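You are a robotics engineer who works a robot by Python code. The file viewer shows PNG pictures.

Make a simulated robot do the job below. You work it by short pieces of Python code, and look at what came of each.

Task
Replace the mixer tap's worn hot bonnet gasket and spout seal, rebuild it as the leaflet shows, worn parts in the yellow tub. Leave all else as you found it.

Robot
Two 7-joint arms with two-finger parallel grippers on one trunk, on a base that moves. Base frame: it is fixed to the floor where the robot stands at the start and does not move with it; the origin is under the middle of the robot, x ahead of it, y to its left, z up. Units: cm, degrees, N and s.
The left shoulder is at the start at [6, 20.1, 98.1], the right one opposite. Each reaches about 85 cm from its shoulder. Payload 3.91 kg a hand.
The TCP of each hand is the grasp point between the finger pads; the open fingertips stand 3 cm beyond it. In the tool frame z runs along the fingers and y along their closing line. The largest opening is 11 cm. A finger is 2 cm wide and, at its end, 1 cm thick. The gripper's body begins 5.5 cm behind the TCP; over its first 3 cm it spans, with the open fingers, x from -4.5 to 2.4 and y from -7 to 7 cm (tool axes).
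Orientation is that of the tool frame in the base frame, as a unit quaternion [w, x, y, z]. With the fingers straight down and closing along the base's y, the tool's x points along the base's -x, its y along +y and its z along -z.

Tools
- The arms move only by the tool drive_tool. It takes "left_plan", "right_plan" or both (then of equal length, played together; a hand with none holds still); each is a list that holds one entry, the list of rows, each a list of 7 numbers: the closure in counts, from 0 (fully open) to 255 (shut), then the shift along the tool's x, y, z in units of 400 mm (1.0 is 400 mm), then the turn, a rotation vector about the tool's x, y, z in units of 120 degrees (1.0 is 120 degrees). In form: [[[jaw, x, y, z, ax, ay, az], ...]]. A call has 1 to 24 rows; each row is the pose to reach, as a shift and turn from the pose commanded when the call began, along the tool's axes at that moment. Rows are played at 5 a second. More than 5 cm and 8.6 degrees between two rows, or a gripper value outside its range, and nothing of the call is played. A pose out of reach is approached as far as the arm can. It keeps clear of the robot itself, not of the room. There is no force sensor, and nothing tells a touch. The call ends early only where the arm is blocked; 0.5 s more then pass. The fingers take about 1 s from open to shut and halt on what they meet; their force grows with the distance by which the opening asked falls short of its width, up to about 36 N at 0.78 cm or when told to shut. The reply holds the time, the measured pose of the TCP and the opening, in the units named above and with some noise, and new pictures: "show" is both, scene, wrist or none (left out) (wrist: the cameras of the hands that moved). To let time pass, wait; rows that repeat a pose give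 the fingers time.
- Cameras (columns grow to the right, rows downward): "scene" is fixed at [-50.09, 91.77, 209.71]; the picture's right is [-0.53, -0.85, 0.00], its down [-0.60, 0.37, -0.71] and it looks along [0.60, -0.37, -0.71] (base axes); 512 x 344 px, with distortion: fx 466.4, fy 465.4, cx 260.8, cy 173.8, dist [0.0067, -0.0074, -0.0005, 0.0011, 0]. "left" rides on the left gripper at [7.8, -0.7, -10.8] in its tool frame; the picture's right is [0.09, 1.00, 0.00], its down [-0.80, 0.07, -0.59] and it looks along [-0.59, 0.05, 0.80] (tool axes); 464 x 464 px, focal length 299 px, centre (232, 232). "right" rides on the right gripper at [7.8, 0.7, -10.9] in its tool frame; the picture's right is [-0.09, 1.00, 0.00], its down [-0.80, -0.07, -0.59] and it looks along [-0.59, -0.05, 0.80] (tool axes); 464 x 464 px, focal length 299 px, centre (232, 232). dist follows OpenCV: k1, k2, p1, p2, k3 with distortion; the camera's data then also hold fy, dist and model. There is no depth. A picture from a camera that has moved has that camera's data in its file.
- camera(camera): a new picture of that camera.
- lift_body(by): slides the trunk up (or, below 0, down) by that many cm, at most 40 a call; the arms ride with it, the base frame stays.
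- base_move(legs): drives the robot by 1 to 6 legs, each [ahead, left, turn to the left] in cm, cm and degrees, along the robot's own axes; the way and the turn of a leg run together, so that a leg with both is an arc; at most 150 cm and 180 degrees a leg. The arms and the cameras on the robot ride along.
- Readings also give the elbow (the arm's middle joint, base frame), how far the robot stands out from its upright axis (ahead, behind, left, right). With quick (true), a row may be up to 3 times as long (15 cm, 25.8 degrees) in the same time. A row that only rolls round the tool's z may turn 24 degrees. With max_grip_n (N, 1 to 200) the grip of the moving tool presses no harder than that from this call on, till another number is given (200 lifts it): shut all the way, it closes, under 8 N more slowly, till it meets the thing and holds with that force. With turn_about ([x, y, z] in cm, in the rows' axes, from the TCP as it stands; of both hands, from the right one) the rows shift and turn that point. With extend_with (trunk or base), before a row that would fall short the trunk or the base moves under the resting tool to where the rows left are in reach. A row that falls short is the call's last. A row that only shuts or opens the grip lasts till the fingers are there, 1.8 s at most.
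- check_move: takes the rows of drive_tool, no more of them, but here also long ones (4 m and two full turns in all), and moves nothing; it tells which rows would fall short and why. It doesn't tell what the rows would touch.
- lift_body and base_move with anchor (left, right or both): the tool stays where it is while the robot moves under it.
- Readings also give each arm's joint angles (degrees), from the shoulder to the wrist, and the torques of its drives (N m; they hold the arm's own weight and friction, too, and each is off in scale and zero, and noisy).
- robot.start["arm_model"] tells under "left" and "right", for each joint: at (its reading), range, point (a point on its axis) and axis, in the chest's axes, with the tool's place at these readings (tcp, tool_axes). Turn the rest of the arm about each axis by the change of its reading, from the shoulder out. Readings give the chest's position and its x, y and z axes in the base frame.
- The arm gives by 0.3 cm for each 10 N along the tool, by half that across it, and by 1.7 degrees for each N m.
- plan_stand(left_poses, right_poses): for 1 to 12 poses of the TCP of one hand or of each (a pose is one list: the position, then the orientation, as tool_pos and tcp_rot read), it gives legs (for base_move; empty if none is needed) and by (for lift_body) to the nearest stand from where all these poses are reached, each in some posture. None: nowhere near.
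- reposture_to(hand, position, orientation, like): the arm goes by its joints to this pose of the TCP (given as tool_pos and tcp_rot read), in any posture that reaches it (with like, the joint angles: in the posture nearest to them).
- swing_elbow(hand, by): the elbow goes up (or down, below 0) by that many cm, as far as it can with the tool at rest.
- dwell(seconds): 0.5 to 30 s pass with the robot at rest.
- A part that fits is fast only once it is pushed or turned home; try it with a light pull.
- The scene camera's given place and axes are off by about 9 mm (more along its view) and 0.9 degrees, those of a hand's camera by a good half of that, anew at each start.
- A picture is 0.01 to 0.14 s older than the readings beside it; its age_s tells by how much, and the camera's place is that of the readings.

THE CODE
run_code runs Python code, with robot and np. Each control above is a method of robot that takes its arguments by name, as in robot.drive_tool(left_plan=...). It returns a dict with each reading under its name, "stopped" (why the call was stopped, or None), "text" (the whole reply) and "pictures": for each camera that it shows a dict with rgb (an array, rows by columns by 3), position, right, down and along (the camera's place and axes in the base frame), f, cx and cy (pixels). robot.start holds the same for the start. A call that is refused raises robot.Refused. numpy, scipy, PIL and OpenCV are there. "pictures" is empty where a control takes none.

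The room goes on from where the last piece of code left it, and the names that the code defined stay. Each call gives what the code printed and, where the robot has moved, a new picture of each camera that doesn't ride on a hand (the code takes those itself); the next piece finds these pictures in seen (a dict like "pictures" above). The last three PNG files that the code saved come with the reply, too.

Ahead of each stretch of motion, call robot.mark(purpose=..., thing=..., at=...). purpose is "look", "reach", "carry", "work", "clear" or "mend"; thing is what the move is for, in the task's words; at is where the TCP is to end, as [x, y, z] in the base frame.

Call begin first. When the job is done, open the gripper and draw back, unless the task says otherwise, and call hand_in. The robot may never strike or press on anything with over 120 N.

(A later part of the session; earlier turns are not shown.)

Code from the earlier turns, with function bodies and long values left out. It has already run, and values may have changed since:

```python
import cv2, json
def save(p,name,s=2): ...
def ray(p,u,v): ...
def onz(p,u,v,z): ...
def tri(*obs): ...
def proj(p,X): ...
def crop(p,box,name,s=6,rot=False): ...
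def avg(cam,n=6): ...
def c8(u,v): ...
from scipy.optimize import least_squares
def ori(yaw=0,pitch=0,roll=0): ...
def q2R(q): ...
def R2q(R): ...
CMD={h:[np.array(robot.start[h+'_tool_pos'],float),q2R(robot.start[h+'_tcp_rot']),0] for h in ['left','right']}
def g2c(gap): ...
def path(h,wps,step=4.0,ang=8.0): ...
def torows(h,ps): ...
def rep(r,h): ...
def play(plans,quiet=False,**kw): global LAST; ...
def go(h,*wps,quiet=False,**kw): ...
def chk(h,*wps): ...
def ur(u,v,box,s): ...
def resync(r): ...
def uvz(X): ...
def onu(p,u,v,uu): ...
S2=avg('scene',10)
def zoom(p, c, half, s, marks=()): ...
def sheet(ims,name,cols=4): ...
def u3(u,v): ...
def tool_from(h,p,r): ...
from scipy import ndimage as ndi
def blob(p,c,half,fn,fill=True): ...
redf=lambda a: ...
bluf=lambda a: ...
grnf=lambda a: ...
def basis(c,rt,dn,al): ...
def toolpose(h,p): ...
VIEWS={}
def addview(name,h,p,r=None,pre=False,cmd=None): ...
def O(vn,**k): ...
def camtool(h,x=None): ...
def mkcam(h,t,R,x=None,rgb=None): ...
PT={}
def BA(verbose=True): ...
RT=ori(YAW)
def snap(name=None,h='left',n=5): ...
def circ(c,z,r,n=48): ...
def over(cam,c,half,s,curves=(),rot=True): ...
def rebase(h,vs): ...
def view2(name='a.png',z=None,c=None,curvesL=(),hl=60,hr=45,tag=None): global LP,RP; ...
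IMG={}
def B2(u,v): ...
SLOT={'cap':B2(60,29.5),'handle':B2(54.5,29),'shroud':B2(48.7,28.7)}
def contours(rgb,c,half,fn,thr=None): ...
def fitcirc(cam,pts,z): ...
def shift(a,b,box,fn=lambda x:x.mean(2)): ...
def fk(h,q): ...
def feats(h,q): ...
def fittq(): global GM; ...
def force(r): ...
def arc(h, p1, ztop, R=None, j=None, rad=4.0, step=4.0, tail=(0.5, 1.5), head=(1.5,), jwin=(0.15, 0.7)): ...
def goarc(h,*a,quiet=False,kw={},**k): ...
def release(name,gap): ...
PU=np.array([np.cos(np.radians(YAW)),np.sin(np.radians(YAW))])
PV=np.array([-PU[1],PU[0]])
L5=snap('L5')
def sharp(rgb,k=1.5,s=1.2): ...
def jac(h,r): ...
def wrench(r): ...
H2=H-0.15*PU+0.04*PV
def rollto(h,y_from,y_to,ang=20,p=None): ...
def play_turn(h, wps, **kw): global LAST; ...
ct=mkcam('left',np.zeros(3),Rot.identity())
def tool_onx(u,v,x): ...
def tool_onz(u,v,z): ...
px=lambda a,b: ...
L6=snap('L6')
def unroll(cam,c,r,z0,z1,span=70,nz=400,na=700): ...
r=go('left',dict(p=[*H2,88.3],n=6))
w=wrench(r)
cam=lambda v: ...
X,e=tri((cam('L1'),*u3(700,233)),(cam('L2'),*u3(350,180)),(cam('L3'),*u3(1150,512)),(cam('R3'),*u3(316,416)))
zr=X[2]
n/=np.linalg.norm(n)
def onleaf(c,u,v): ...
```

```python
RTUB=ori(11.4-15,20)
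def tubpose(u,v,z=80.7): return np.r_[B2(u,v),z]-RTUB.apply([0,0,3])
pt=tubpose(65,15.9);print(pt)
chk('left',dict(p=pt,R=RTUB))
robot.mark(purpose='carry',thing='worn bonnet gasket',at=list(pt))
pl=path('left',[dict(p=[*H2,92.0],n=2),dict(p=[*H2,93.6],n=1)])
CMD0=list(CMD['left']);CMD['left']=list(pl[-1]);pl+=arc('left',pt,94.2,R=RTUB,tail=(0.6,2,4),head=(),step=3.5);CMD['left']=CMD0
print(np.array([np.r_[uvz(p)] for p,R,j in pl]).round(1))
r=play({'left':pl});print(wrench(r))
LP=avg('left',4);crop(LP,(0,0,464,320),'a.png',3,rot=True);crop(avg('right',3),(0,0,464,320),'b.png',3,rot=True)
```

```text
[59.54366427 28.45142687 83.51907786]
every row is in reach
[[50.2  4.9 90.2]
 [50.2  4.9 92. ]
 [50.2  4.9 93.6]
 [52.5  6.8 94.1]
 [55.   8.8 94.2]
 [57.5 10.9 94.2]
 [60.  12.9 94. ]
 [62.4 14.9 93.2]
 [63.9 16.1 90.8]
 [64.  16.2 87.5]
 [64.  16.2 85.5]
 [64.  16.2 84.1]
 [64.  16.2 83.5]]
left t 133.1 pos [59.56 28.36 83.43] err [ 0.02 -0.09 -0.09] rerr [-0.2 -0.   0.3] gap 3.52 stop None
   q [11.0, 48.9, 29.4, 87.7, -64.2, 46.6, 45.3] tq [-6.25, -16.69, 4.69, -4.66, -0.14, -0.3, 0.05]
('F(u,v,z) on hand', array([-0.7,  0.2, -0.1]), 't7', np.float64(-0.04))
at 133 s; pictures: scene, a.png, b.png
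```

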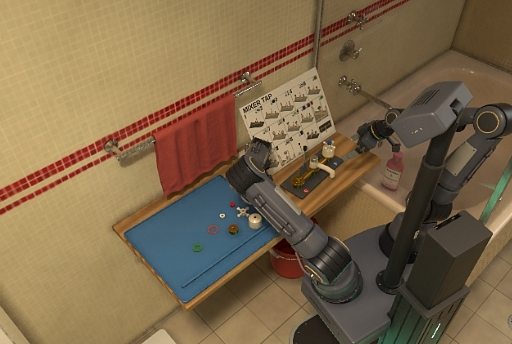

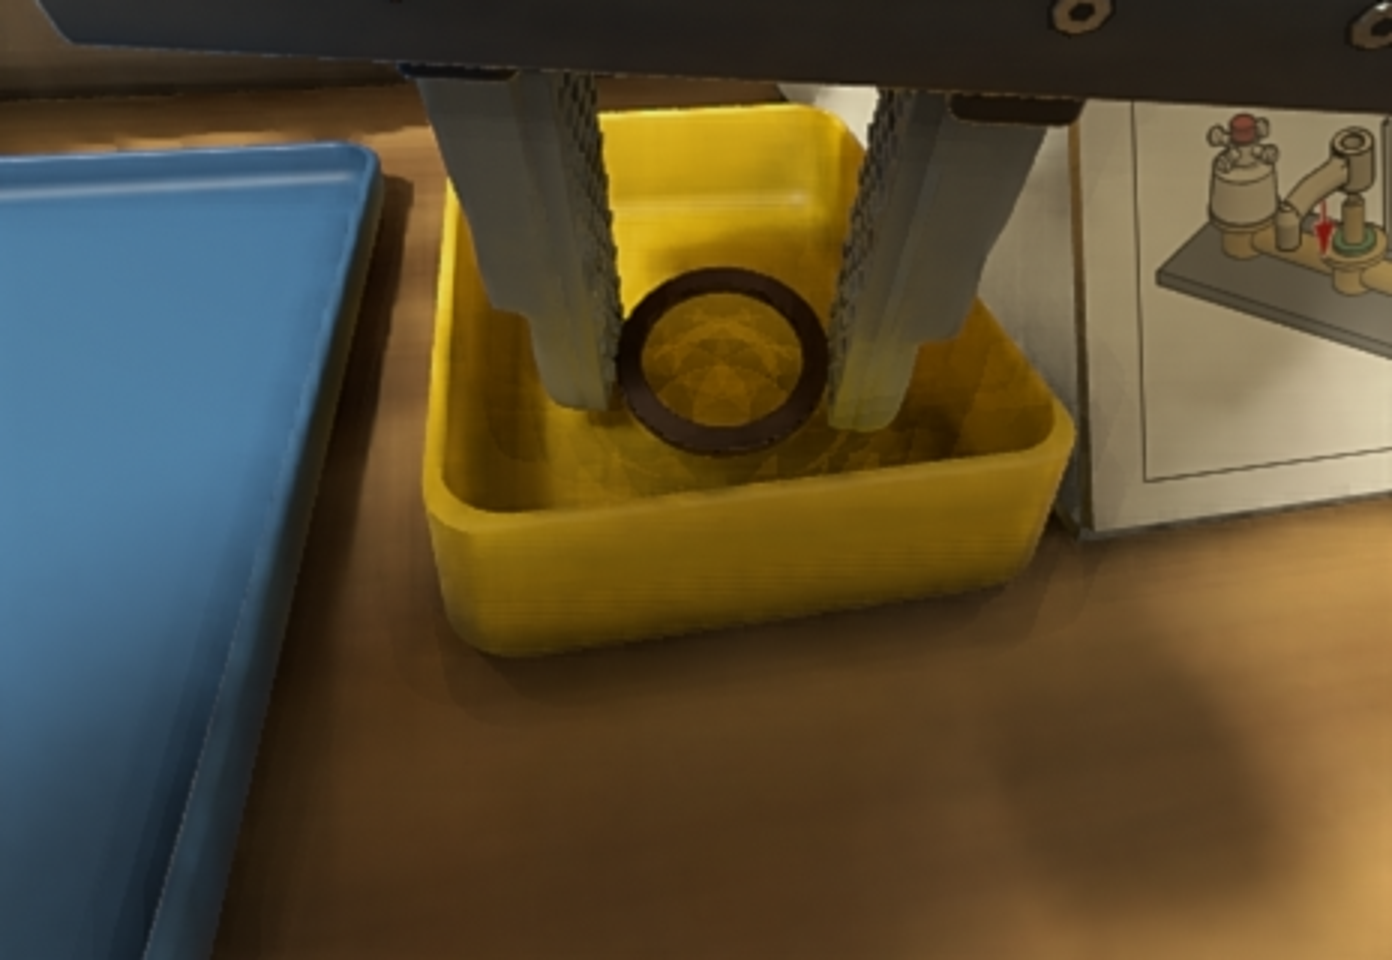

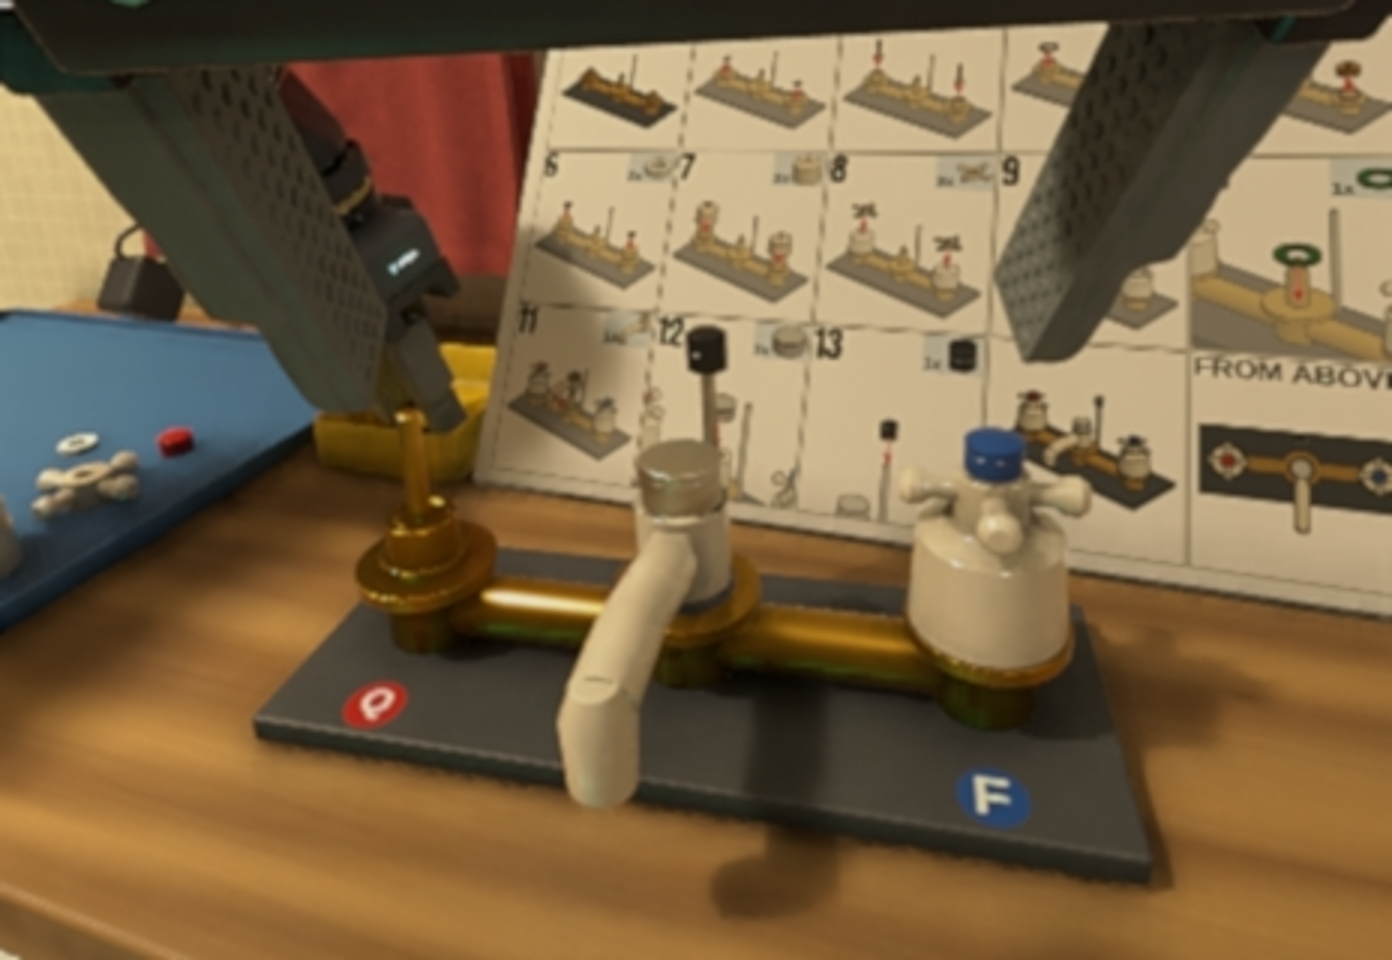

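```python
p=release('worn bonnet gasket',4.6);crop(p,(0,0,464,320),'b.png',2,rot=True)
c5=mkcam('left',*VIEWS['L5']['cmd'][:2],rgb=L5['rgb'])
cs=contours(L5['rgb'],u3(300,447),48,lambda a:a[...,0]);f=[fitcirc(c5,q,79.72) for q in cs];print(f)
NG=(f[0][0][:2]+f[1][0][:2])/2
robot.mark(purpose='reach',thing='new bonnet gasket',at=[*NG,82.5])
r=goarc('left',[*NG,83.2],90,R=RT,j=g2c(4.7),tail=(0.6,2.0),head=(1.5,3.5));print(wrench(r))
def ringfit(p,zt,fn,half=50,c=(223,198),thr=None):
    cam=dict(ct,rgb=p['rgb']); cs=contours(p['rgb'],c,half,fn,thr)
    return [(np.round(x,3),round(float(e),3)) for x,e in [fitcirc(cam,q,zt) for q in cs]]
LP=avg('left',5);print(ringfit(LP,83.2-79.72,lambda a:a[...,0]-a[...,2],c=(223,190)))
crop(LP,(0,0,464,320),'a.png',3,rot=True)
```

```text
released 4.63 (-0.7, array([ 0.01, -0.42,  0.18, -0.16]))
[(array([46.44310509, 52.09865341,  1.76250431]), np.float64(0.008846830635185423)), (array([46.42334716, 52.08431069,  1.33612726]), np.float64(0.011337927967532514))]
left t 137.4 pos [46.59 52.07 83.04] err [ 0.16 -0.02 -0.16] rerr [-0.5 -0.1 -0.2] gap 4.63 stop None
   q [41.8, 34.0, 30.6, 93.6, -43.0, 58.1, 25.1] tq [-5.37, -14.76, 3.82, -4.9, -0.01, 0.07, 0.12]
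('F(u,v,z) on hand', array([-0. , -0.2,  0.1]), 't7', np.float64(0.03))
[(array([-0.685,  0.021,  2.667]), 0.765)]
at 137 s; pictures: scene, b.png, a.png
```

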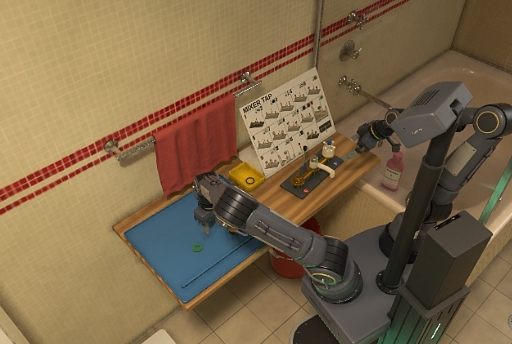

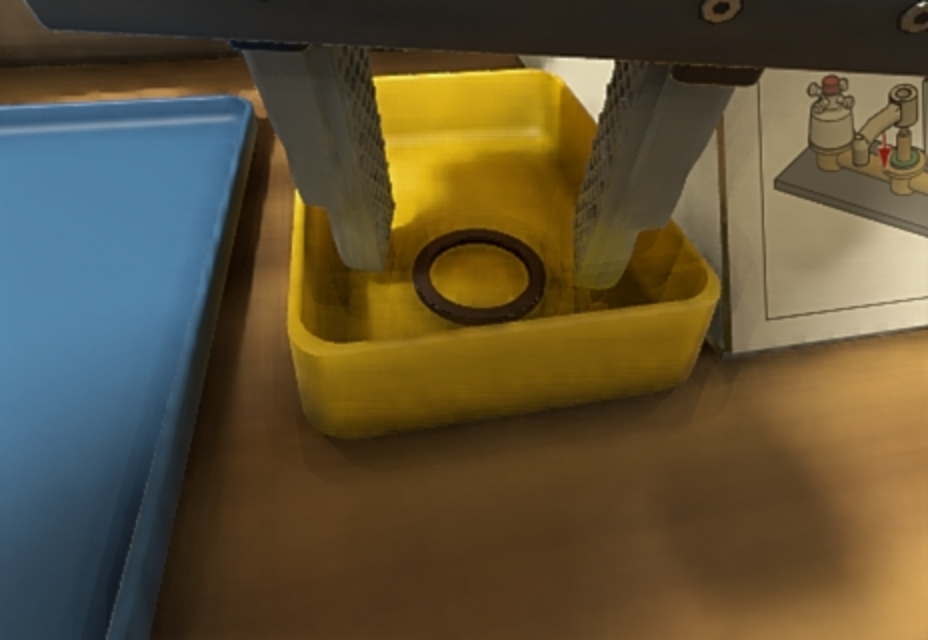

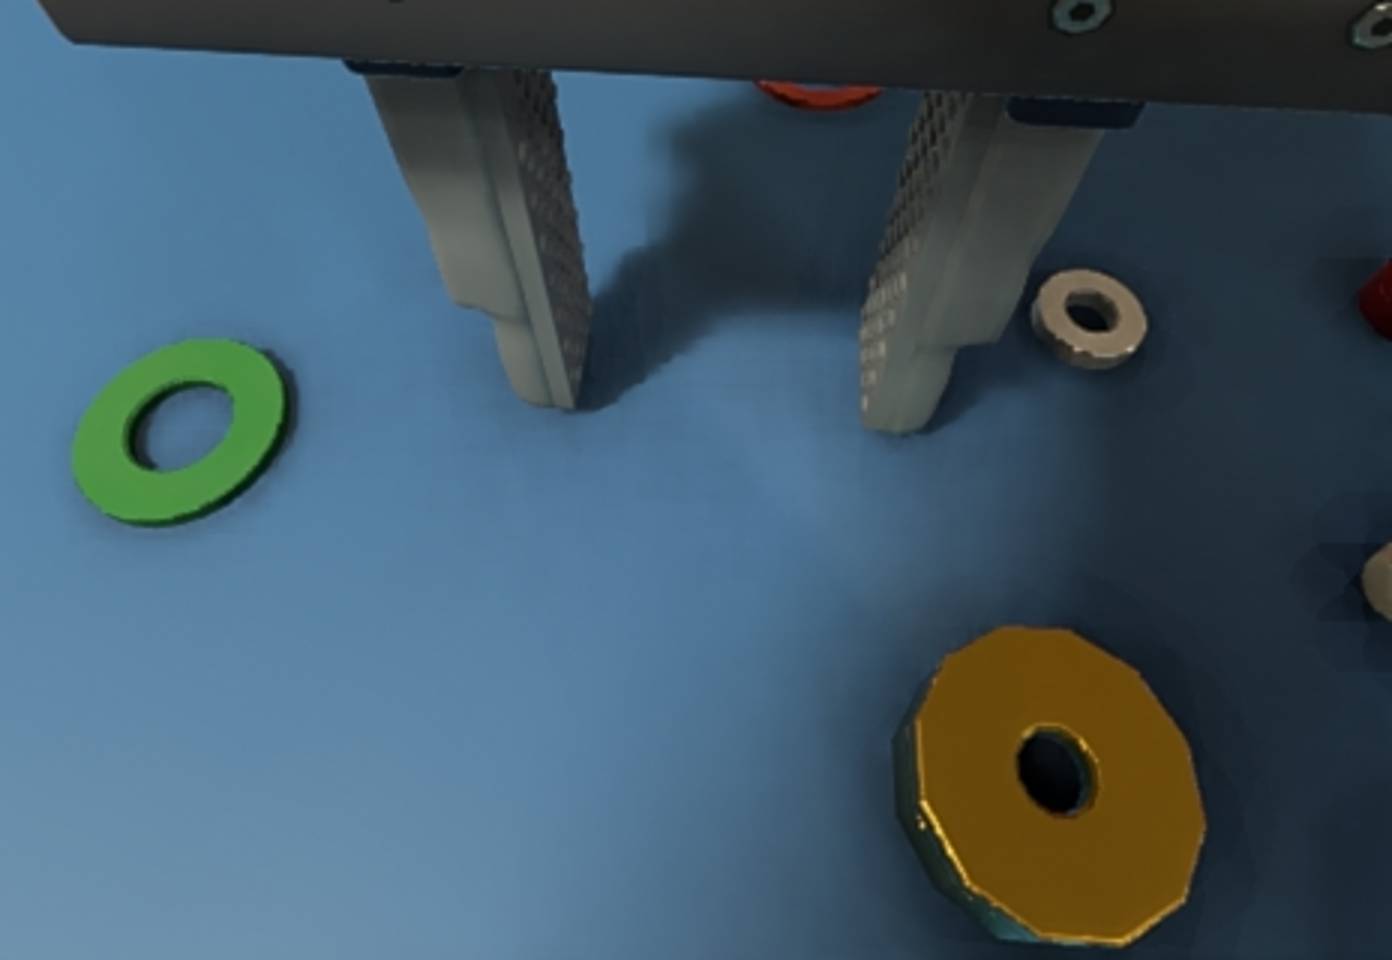

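```python
cl=mkcam('left',CMD['left'][0],CMD['left'][1],rgb=LP['rgb'])
print([onz(cl,*u3(*m),79.7).round(2) for m in [(757,85),(820,107),(880,92)]])
print('green',onz(cl,*u3(180,428),79.75).round(2),'ring',onz(cl,*u3(1092,310),80.0).round(2),SLOT['ring'],'bonnet',onz(cl,*u3(1058,770),81.05).round(2),SLOT['bonnet'])
S3=avg('scene',8);crop(S3,(150,150,300,280),'a.png',8)
crop(avg('right',5),(290,90,464,260),'b.png',6,rot=True)
crop(L6,(0,0,464,320),'c.png',3,rot=True)
```

```text
[array([53.84, 54.19, 79.7 ]), array([53.71, 52.66, 79.7 ]), array([54.69, 51.58, 79.7 ])]
green [42.11 60.16 79.75] ring [50.3  46.43 80.  ] [50.3365 46.3145] bonnet [42.39 46.07 81.05] [42.2404 46.0125]
at 137 s; pictures: a.png, b.png, c.png
```

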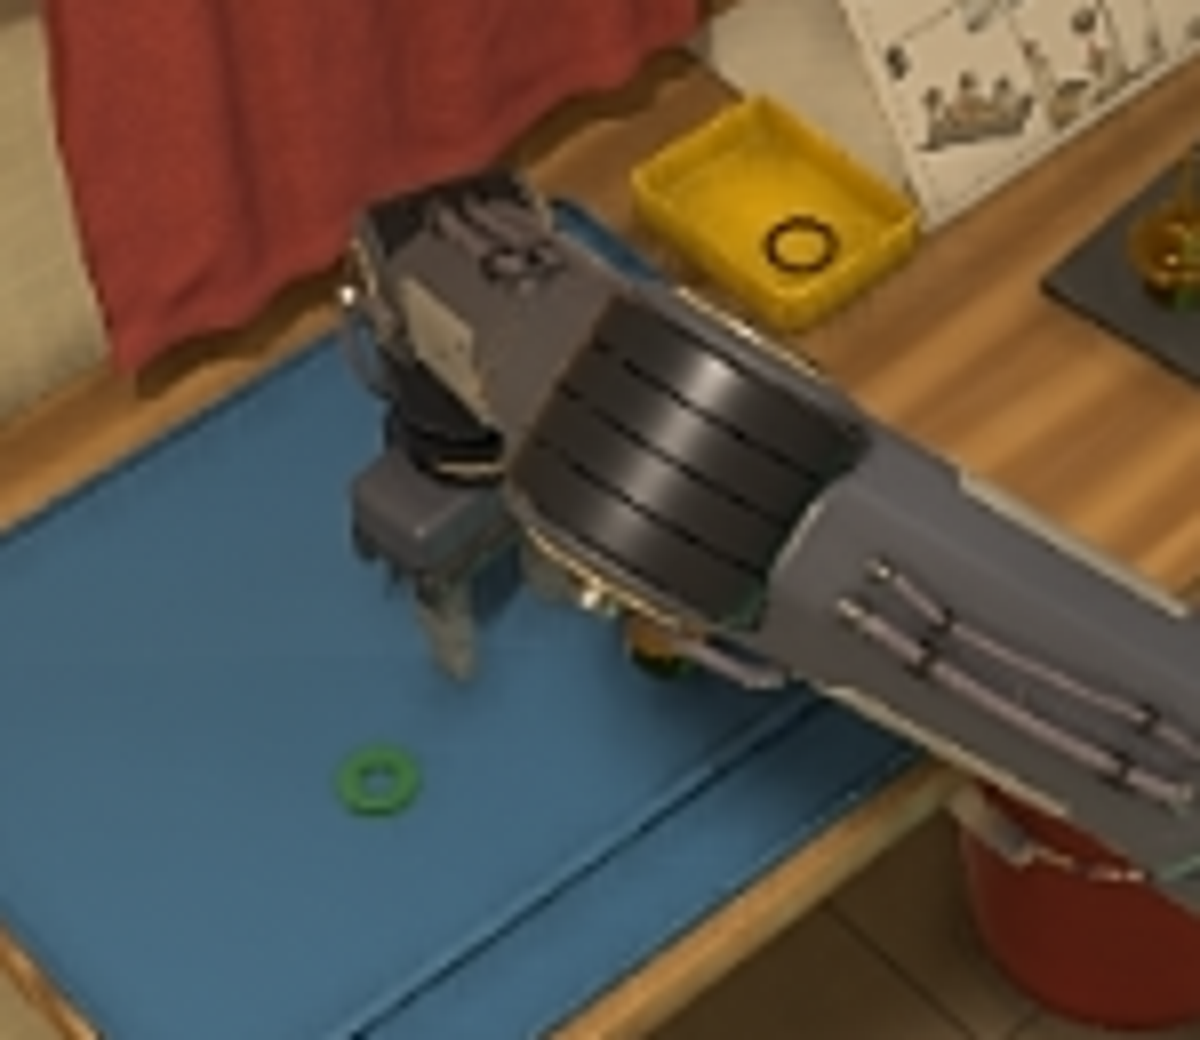

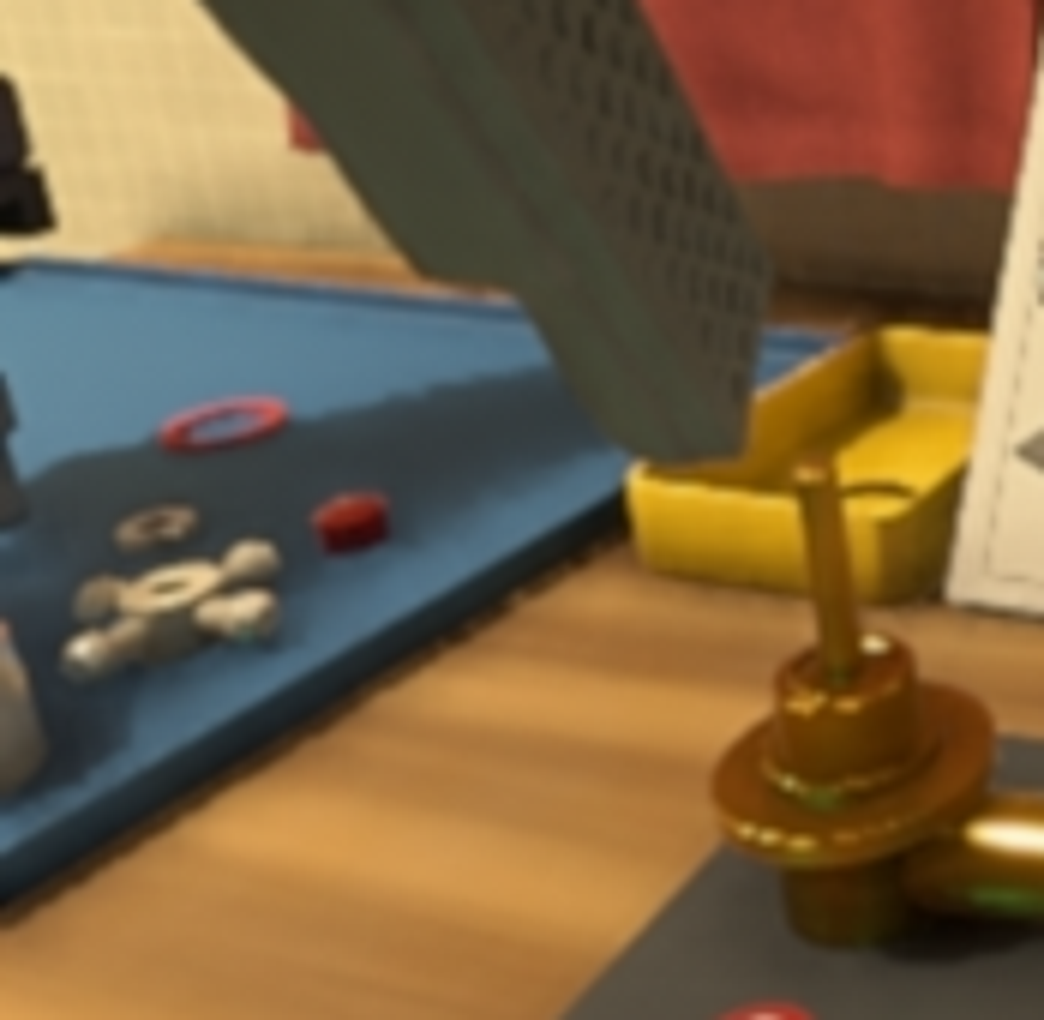

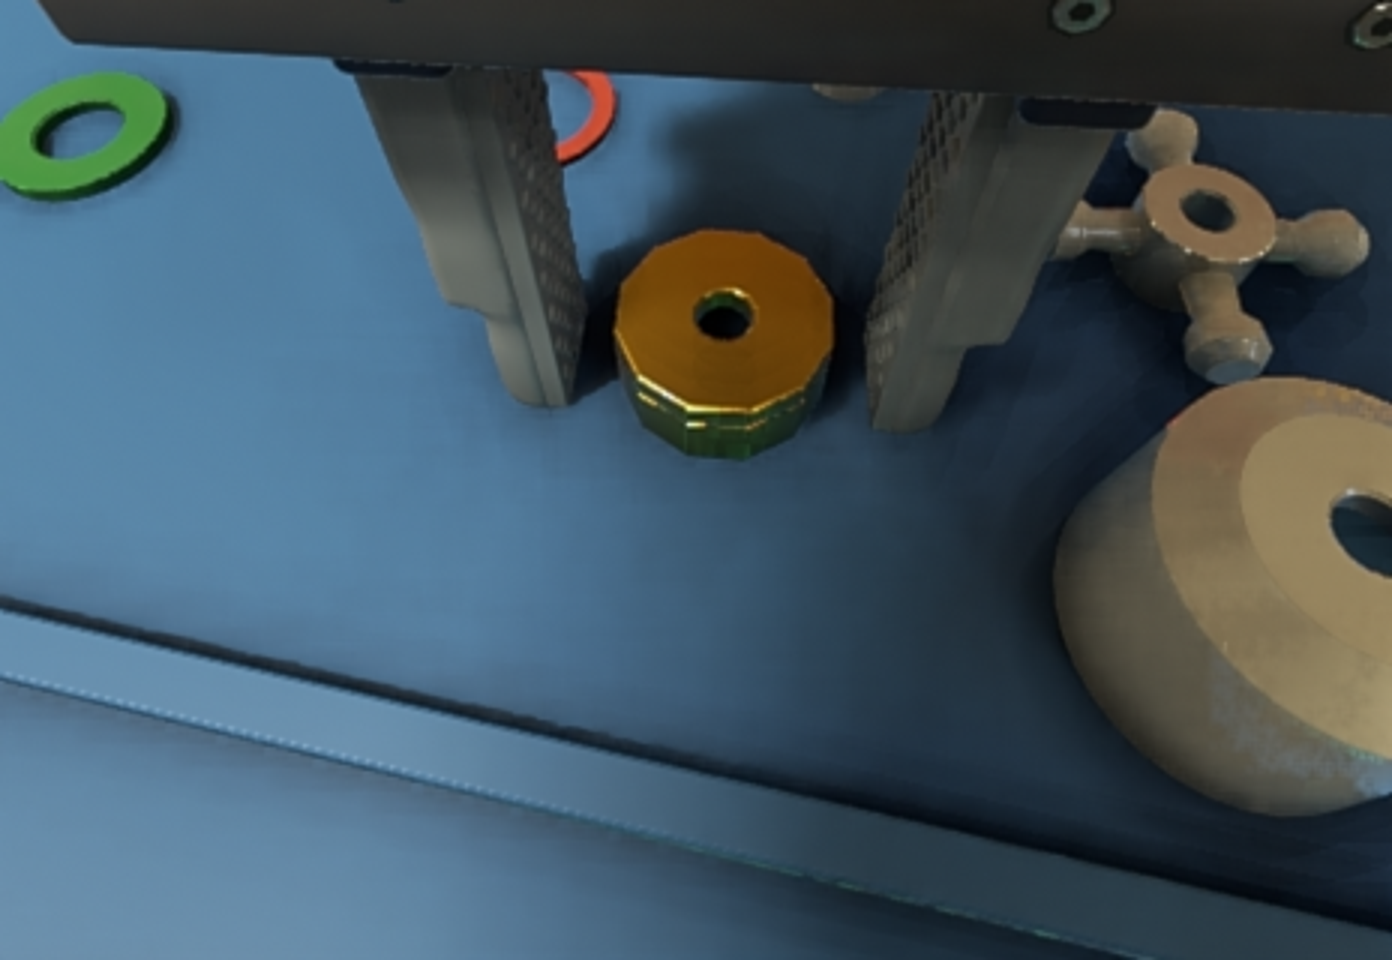

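```python
pts=contours(LP['rgb'],u3(818,95),24,lambda a:a[...,0]-a[...,2],30)[0]
Q=np.array([onz(cl,u,v,79.65)[:2] for u,v in pts]); 
xs=pts[:,0]; keep=[i for i in range(len(pts)) if pts[i,1]<=pts[np.abs(xs-xs[i])<0.6,1].min()+0.2]
s=least_squares(lambda x:np.linalg.norm(Q[keep]-x,axis=1)-1.77,[55.3,53.2],loss='soft_l1',f_scale=0.03);print(s.x,np.std(s.fun))
print(onz(VIEWS['R3']['cam'],464-224/6,260-424/6,79.65))
NG=s.x
robot.mark(purpose='mend',thing='new bonnet gasket',at=[*NG,82.4])
r=go('left',dict(p=CMD['left'][0]+[0,0,1.5],n=2),dict(p=[*(NG-2.5*PU),85.5],n=3),dict(p=[*NG,85],n=3));print(wrench(r))
LP=avg('left',5);print(ringfit(LP,85-79.65,lambda a:a[...,0]-a[...,2],c=(225,180),half=40,thr=15))
crop(LP,(0,0,464,320),'a.png',3,rot=True)
```

```text
[55.40092592 53.21206592] 0.02305995803634491
[55.89966799 53.50218461 79.65      ]
left t 139.4 pos [55.57 53.09 84.88] err [ 0.17 -0.12 -0.12] rerr [-0.5  0.2 -0.4] gap 4.63 stop None
   q [34.3, 45.5, 31.0, 69.7, -43.7, 70.7, 21.0] tq [-6.23, -18.45, 4.07, -4.89, -0.06, -0.03, 0.14]
('F(u,v,z) on hand', array([-0.2, -0.3, -0. ]), 't7', np.float64(0.05))
[(array([-0.293, -0.078,  1.842]), 0.017), (array([-0.264, -0.075,  1.313]), 0.014)]
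at 139 s; pictures: scene, a.png
```

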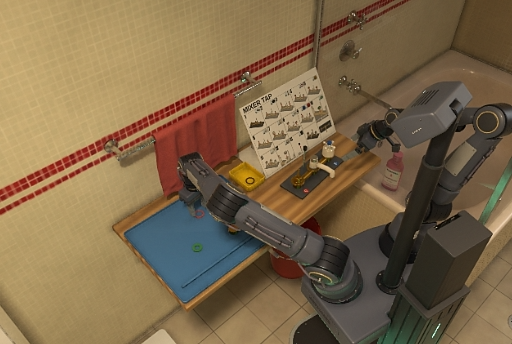

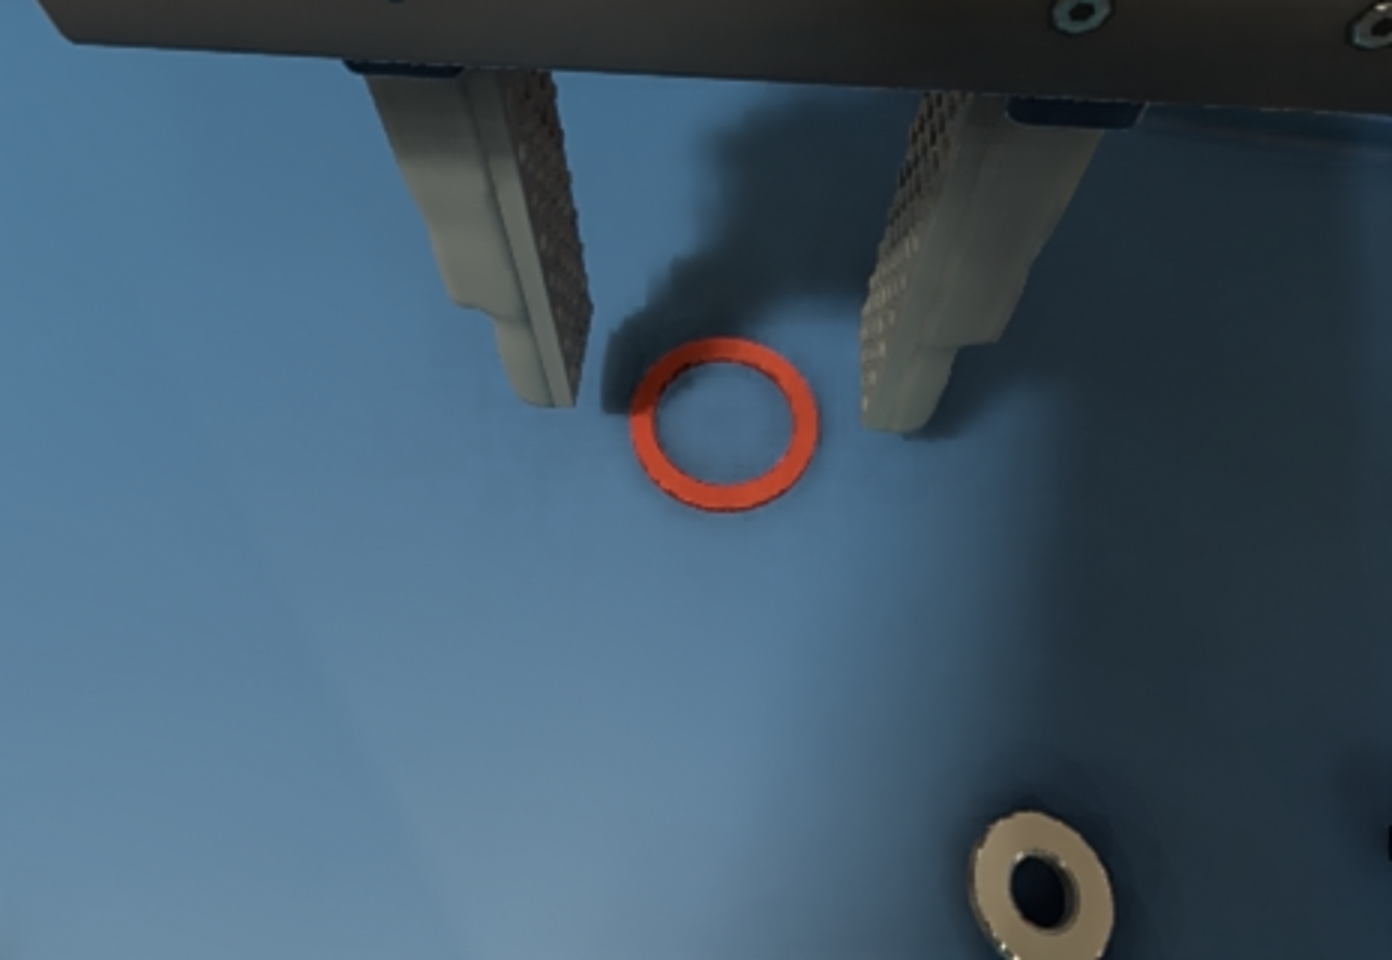

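```python
NG=NG+0.2*PU-0.06*PV
robot.mark(purpose='reach',thing='new bonnet gasket',at=[*NG,82.45])
r=go('left',dict(p=[*NG,83.6],n=2),dict(p=[*NG,82.85],n=2),dict(p=[*NG,82.45],n=3));print(wrench(r))
LP=avg('left',5);print(ringfit(LP,2.8,lambda a:a[...,0]-a[...,2],c=(223,198),half=42,thr=15))
crop(LP,(123,110,323,280),'a.png',6,rot=True)
```

```text
left t 140.9 pos [55.83 53.24 82.41] err [ 0.22  0.02 -0.04] rerr [-0.3 -0.2 -0.2] gap 4.63 stop None
   q [34.3, 47.7, 29.8, 69.9, -44.7, 68.0, 21.5] tq [-6.4, -16.21, 3.47, -4.23, 0.02, -0.23, 0.14]
('F(u,v,z) on hand', array([-1. ,  0.4,  4.2]), 't7', np.float64(0.05))
[(array([ 0.077, -0.017,  1.817]), 0.02), (array([ 0.11, -0.02,  1.29]), 0.01)]
at 141 s; pictures: scene, a.png
```

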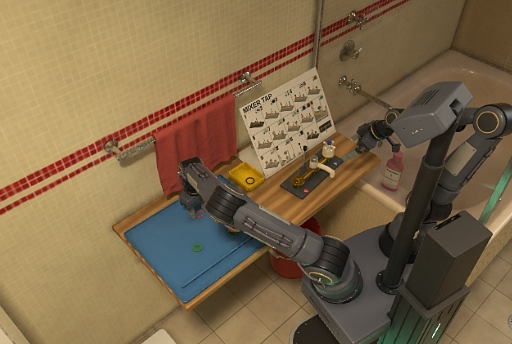

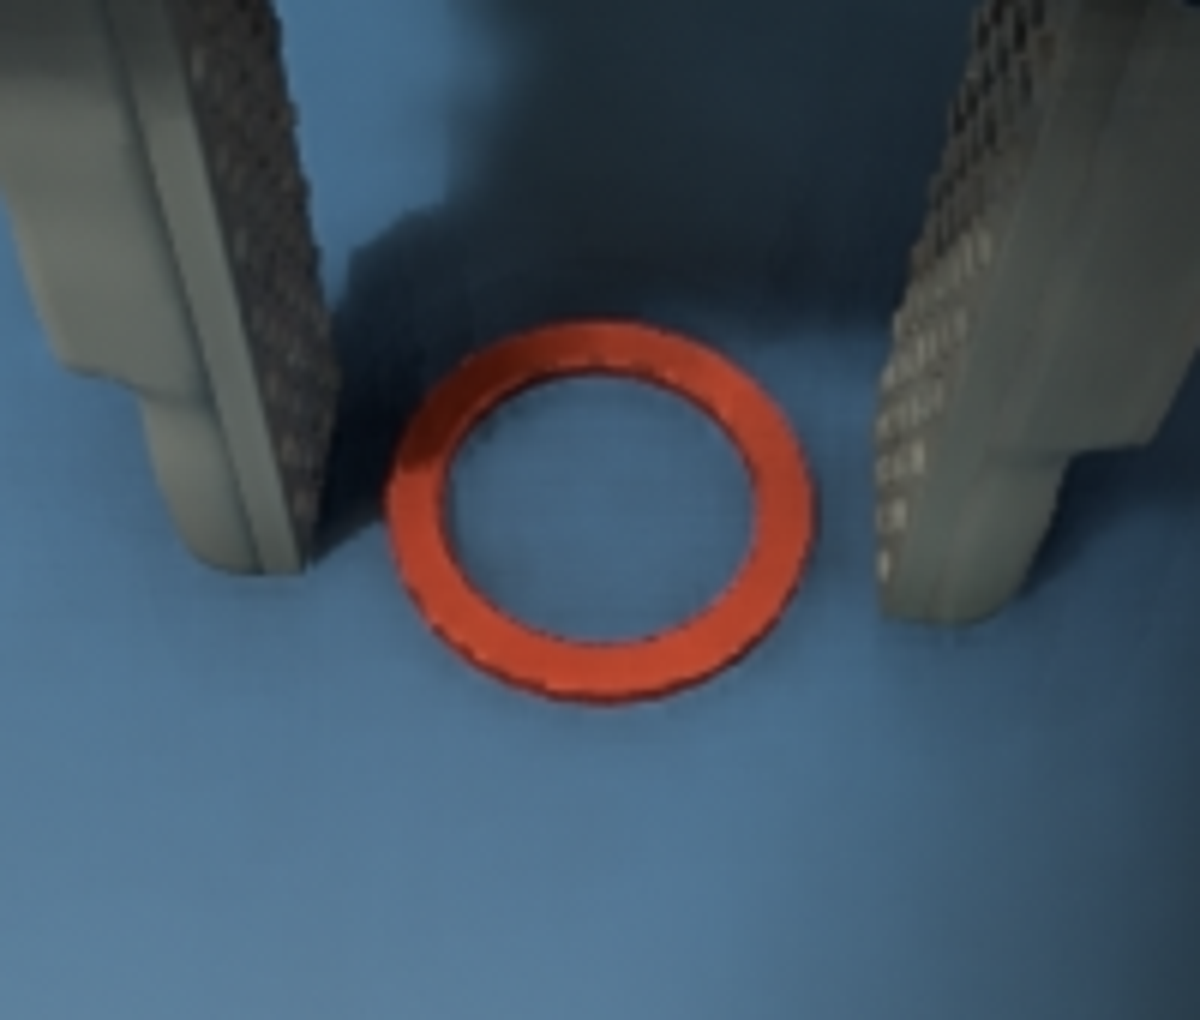

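```python
robot.mark(purpose='carry',thing='new bonnet gasket',at=[*H2,86.6])
r=go('left',dict(p=[*NG,82.5],j=255,n=1),max_grip_n=7);print(wrench(r))
LP=avg('left',5);print(ringfit(LP,2.8,lambda a:a[...,0]-a[...,2],c=(223,198),half=42,thr=25))
crop(LP,(123,110,323,280),'a.png',5,rot=True)
if r['left_finger_gap']<3.3 or r['left_finger_gap']>3.7:
    print('check')
else:
    r=go('left',dict(p=[*NG,82.5],n=1),dict(p=[*NG,84.5],n=3),max_grip_n=14);print(wrench(r))
    LP=avg('left',5);print(ringfit(LP,2.8,lambda a:a[...,0]-a[...,2],c=(223,198),half=42,thr=25))
    crop(LP,(123,110,323,280),'b.png',5,rot=True)
```

```text
left t 143.2 pos [55.8  53.28 82.39] err [ 0.19  0.06 -0.11] rerr [ 0.  -0.   0.2] gap 3.53 stop None
   q [34.0, 47.7, 29.4, 69.9, -44.7, 68.0, 22.0] tq [-6.46, -16.92, 4.13, -4.26, 0.2, -0.19, 0.07]
('F(u,v,z) on hand', array([-0.5,  1. ,  2.6]), 't7', np.float64(-0.02))
[(array([ 0.019, -0.017,  1.811]), 0.032), (array([0.026, 0.01 , 1.313]), 0.015)]
left t 144.6 pos [55.72 53.21 84.37] err [ 0.11 -0.01 -0.13] rerr [-0.1  0.1  0.2] gap 3.47 stop None
   q [33.5, 45.9, 29.8, 69.4, -43.6, 70.1, 21.4] tq [-6.38, -17.59, 4.06, -5.07, -0.01, 0.04, 0.13]
('F(u,v,z) on hand', array([-0. , -0.1,  0.4]), 't7', np.float64(0.04))
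[(array([ 0.039, -0.047,  1.804]), 0.045), (array([ 4.600e-02, -1.000e-03,  1.292e+00]), 0.022)]
at 145 s; pictures: scene, a.png, b.png
```

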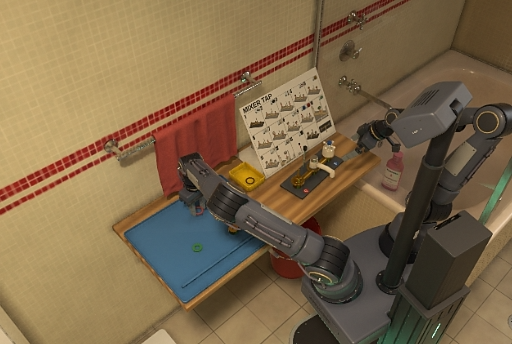

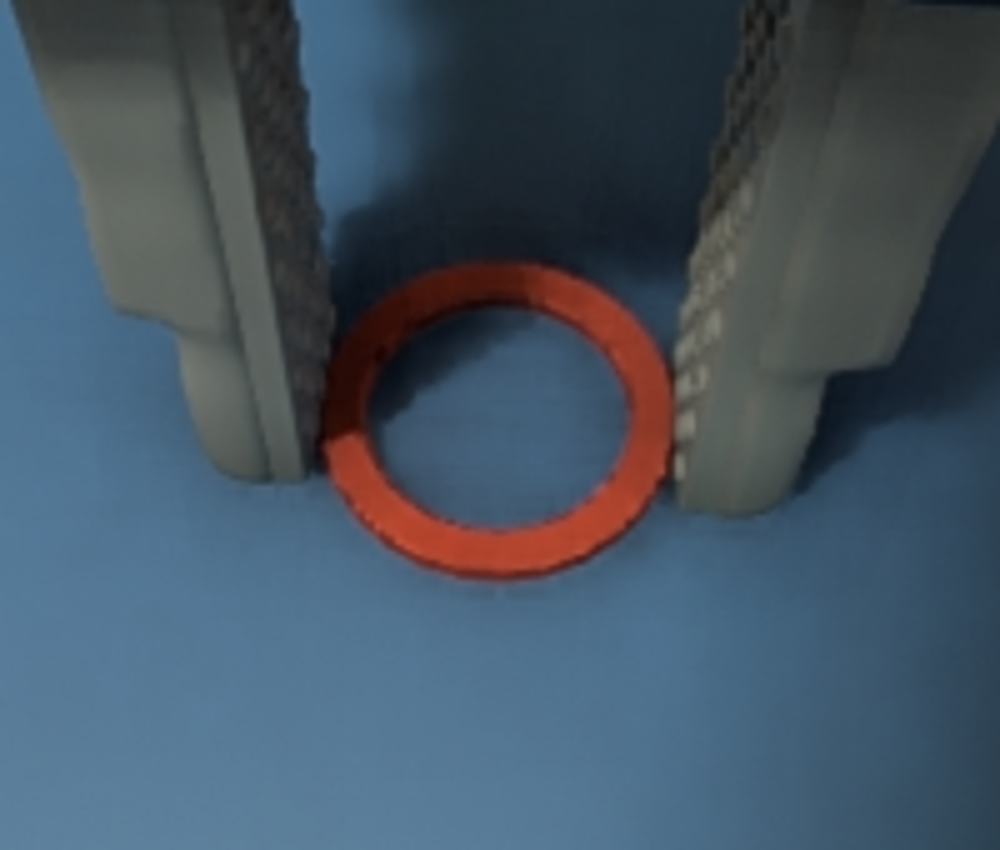

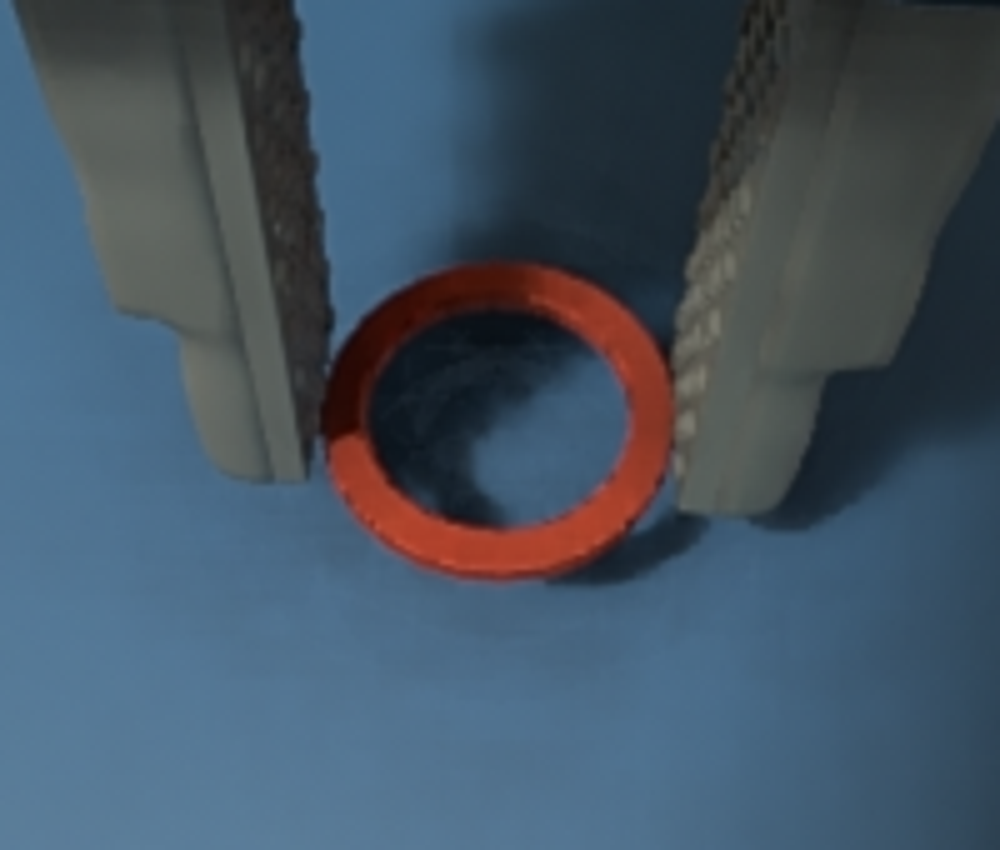

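```python
r=goarc('left',[*H2,88.35],95,tail=(0.4,1.2,2.8,4.6),head=(2.5,));print(wrench(r))
def tcirc(c,z,r,n=72):
    a=np.linspace(0,2*np.pi,n+1); return np.c_[c[0]+r*np.cos(a),c[1]+r*np.sin(a),np.full(n+1,z)]
def tview(name,curves,p=None,half=55,s=12,gain=1.5,c=(223,190)):
    p=LP if p is None else p
    over(dict(ct,rgb=np.clip(p['rgb']*gain,0,255).astype(np.uint8)),c,half,s,curves).save(name)
def ridgefit(p,circles,tz,x0=(0,0),arc_=(-60,60)):
    # centre (tool x,y) that puts the front arcs of the given (z,r) circles on their bright rim lines
    g=p['rgb'].astype(np.float32).mean(2); g=cv2.GaussianBlur(g,(0,0),0.7)-cv2.GaussianBlur(g,(0,0),2.0); g=np.clip(g,-10,25)
    a=np.radians(np.linspace(*arc_,80)); best=(-1e9,)
    for dx in np.arange(-0.35,0.351,0.0125):
        for dy in np.arange(-0.35,0.351,0.0125):
            sc=0
            for z,rr in circles:
                X=np.c_[x0[0]+dx+rr*np.cos(a),x0[1]+dy+rr*np.sin(a),np.full(80,tz-z)]-ct['position']; zz=X@ct['along']
                sc+=ndi.map_coordinates(g,[232+299.4*(X@ct['down'])/zz-.5,232+299.4*(X@ct['right'])/zz-.5],order=1).mean()
            if sc>best[0]: best=(round(float(sc),1),round(x0[0]+dx,3),round(x0[1]+dy,3))
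    return best
for t,tz in [('og_hover',88.28),('og_open',86.38),('og_grip',86.38),('og_mid',88.31)]:
    print(t,[ridgefit(IMG[t][0],[cc_],tz,arc_=(-75,75)) for cc_ in [(83.2,2.53),(85.0,1.25),(83.58,1.55)]])
view2('a.png',z=85,hl=60,hr=30,c=H2,tag='ng_hover')
tz=(toolpose('left',LP)[0][2]+r['left_tool_pos'][2])/2
print(tz,[ridgefit(LP,[cc_],tz,arc_=(-75,75)) for cc_ in [(83.2,2.53),(85.0,1.25),(83.58,1.55)]])
print(ringfit(LP,2.8,lambda a:a[...,0]-1.6*a[...,1],c=(223,198),half=42,thr=10))
tview('b.png',[tcirc((0.03,0),2.8,1.335),tcirc((0.03,0),2.8,1.76),tcirc((0.03,0),tz-85.0,1.28),tcirc((0.03,0),tz-83.2,2.53)])
```

```text
left t 148.8 pos [48.46 14.58 88.33] err [ 0.13 -0.1  -0.02] rerr [-0.1  0.1  0.2] gap 3.47 stop None
   q [-6.9, 49.9, 32.8, 85.4, -44.8, 69.8, 73.5] tq [-5.96, -15.87, 4.39, -4.85, -0.02, -0.04, 0.12]
('F(u,v,z) on hand', array([-0.3,  0. ,  0.1]), 't7', np.float64(0.03))
og_hover [(18.0, np.float64(-0.012), np.float64(-0.05)), (14.7, np.float64(-0.012), np.float64(-0.05)), (3.9, np.float64(-0.262), np.float64(-0.062))]
og_open [(18.0, np.float64(0.063), np.float64(-0.062)), (15.1, np.float64(0.088), np.float64(-0.05)), (3.9, np.float64(-0.2), np.float64(-0.062))]
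og_grip [(17.2, np.float64(0.025), np.float64(-0.062)), (14.1, np.float64(0.063), np.float64(-0.05)), (5.8, np.float64(0.188), np.float64(0.075))]
og_mid [(17.8, np.float64(-0.062), np.float64(-0.075)), (6.8, np.float64(-0.35), np.float64(-0.312)), (14.8, np.float64(-0.012), np.float64(-0.062))]
88.28007230146193 [(17.6, np.float64(-0.025), np.float64(-0.062)), (7.7, np.float64(-0.337), np.float64(-0.287)), (12.6, np.float64(0.013), np.float64(-0.05))]
[(array([ 0.137, -0.004,  1.747]), 0.273)]
at 149 s; pictures: scene, a.png, b.png
```

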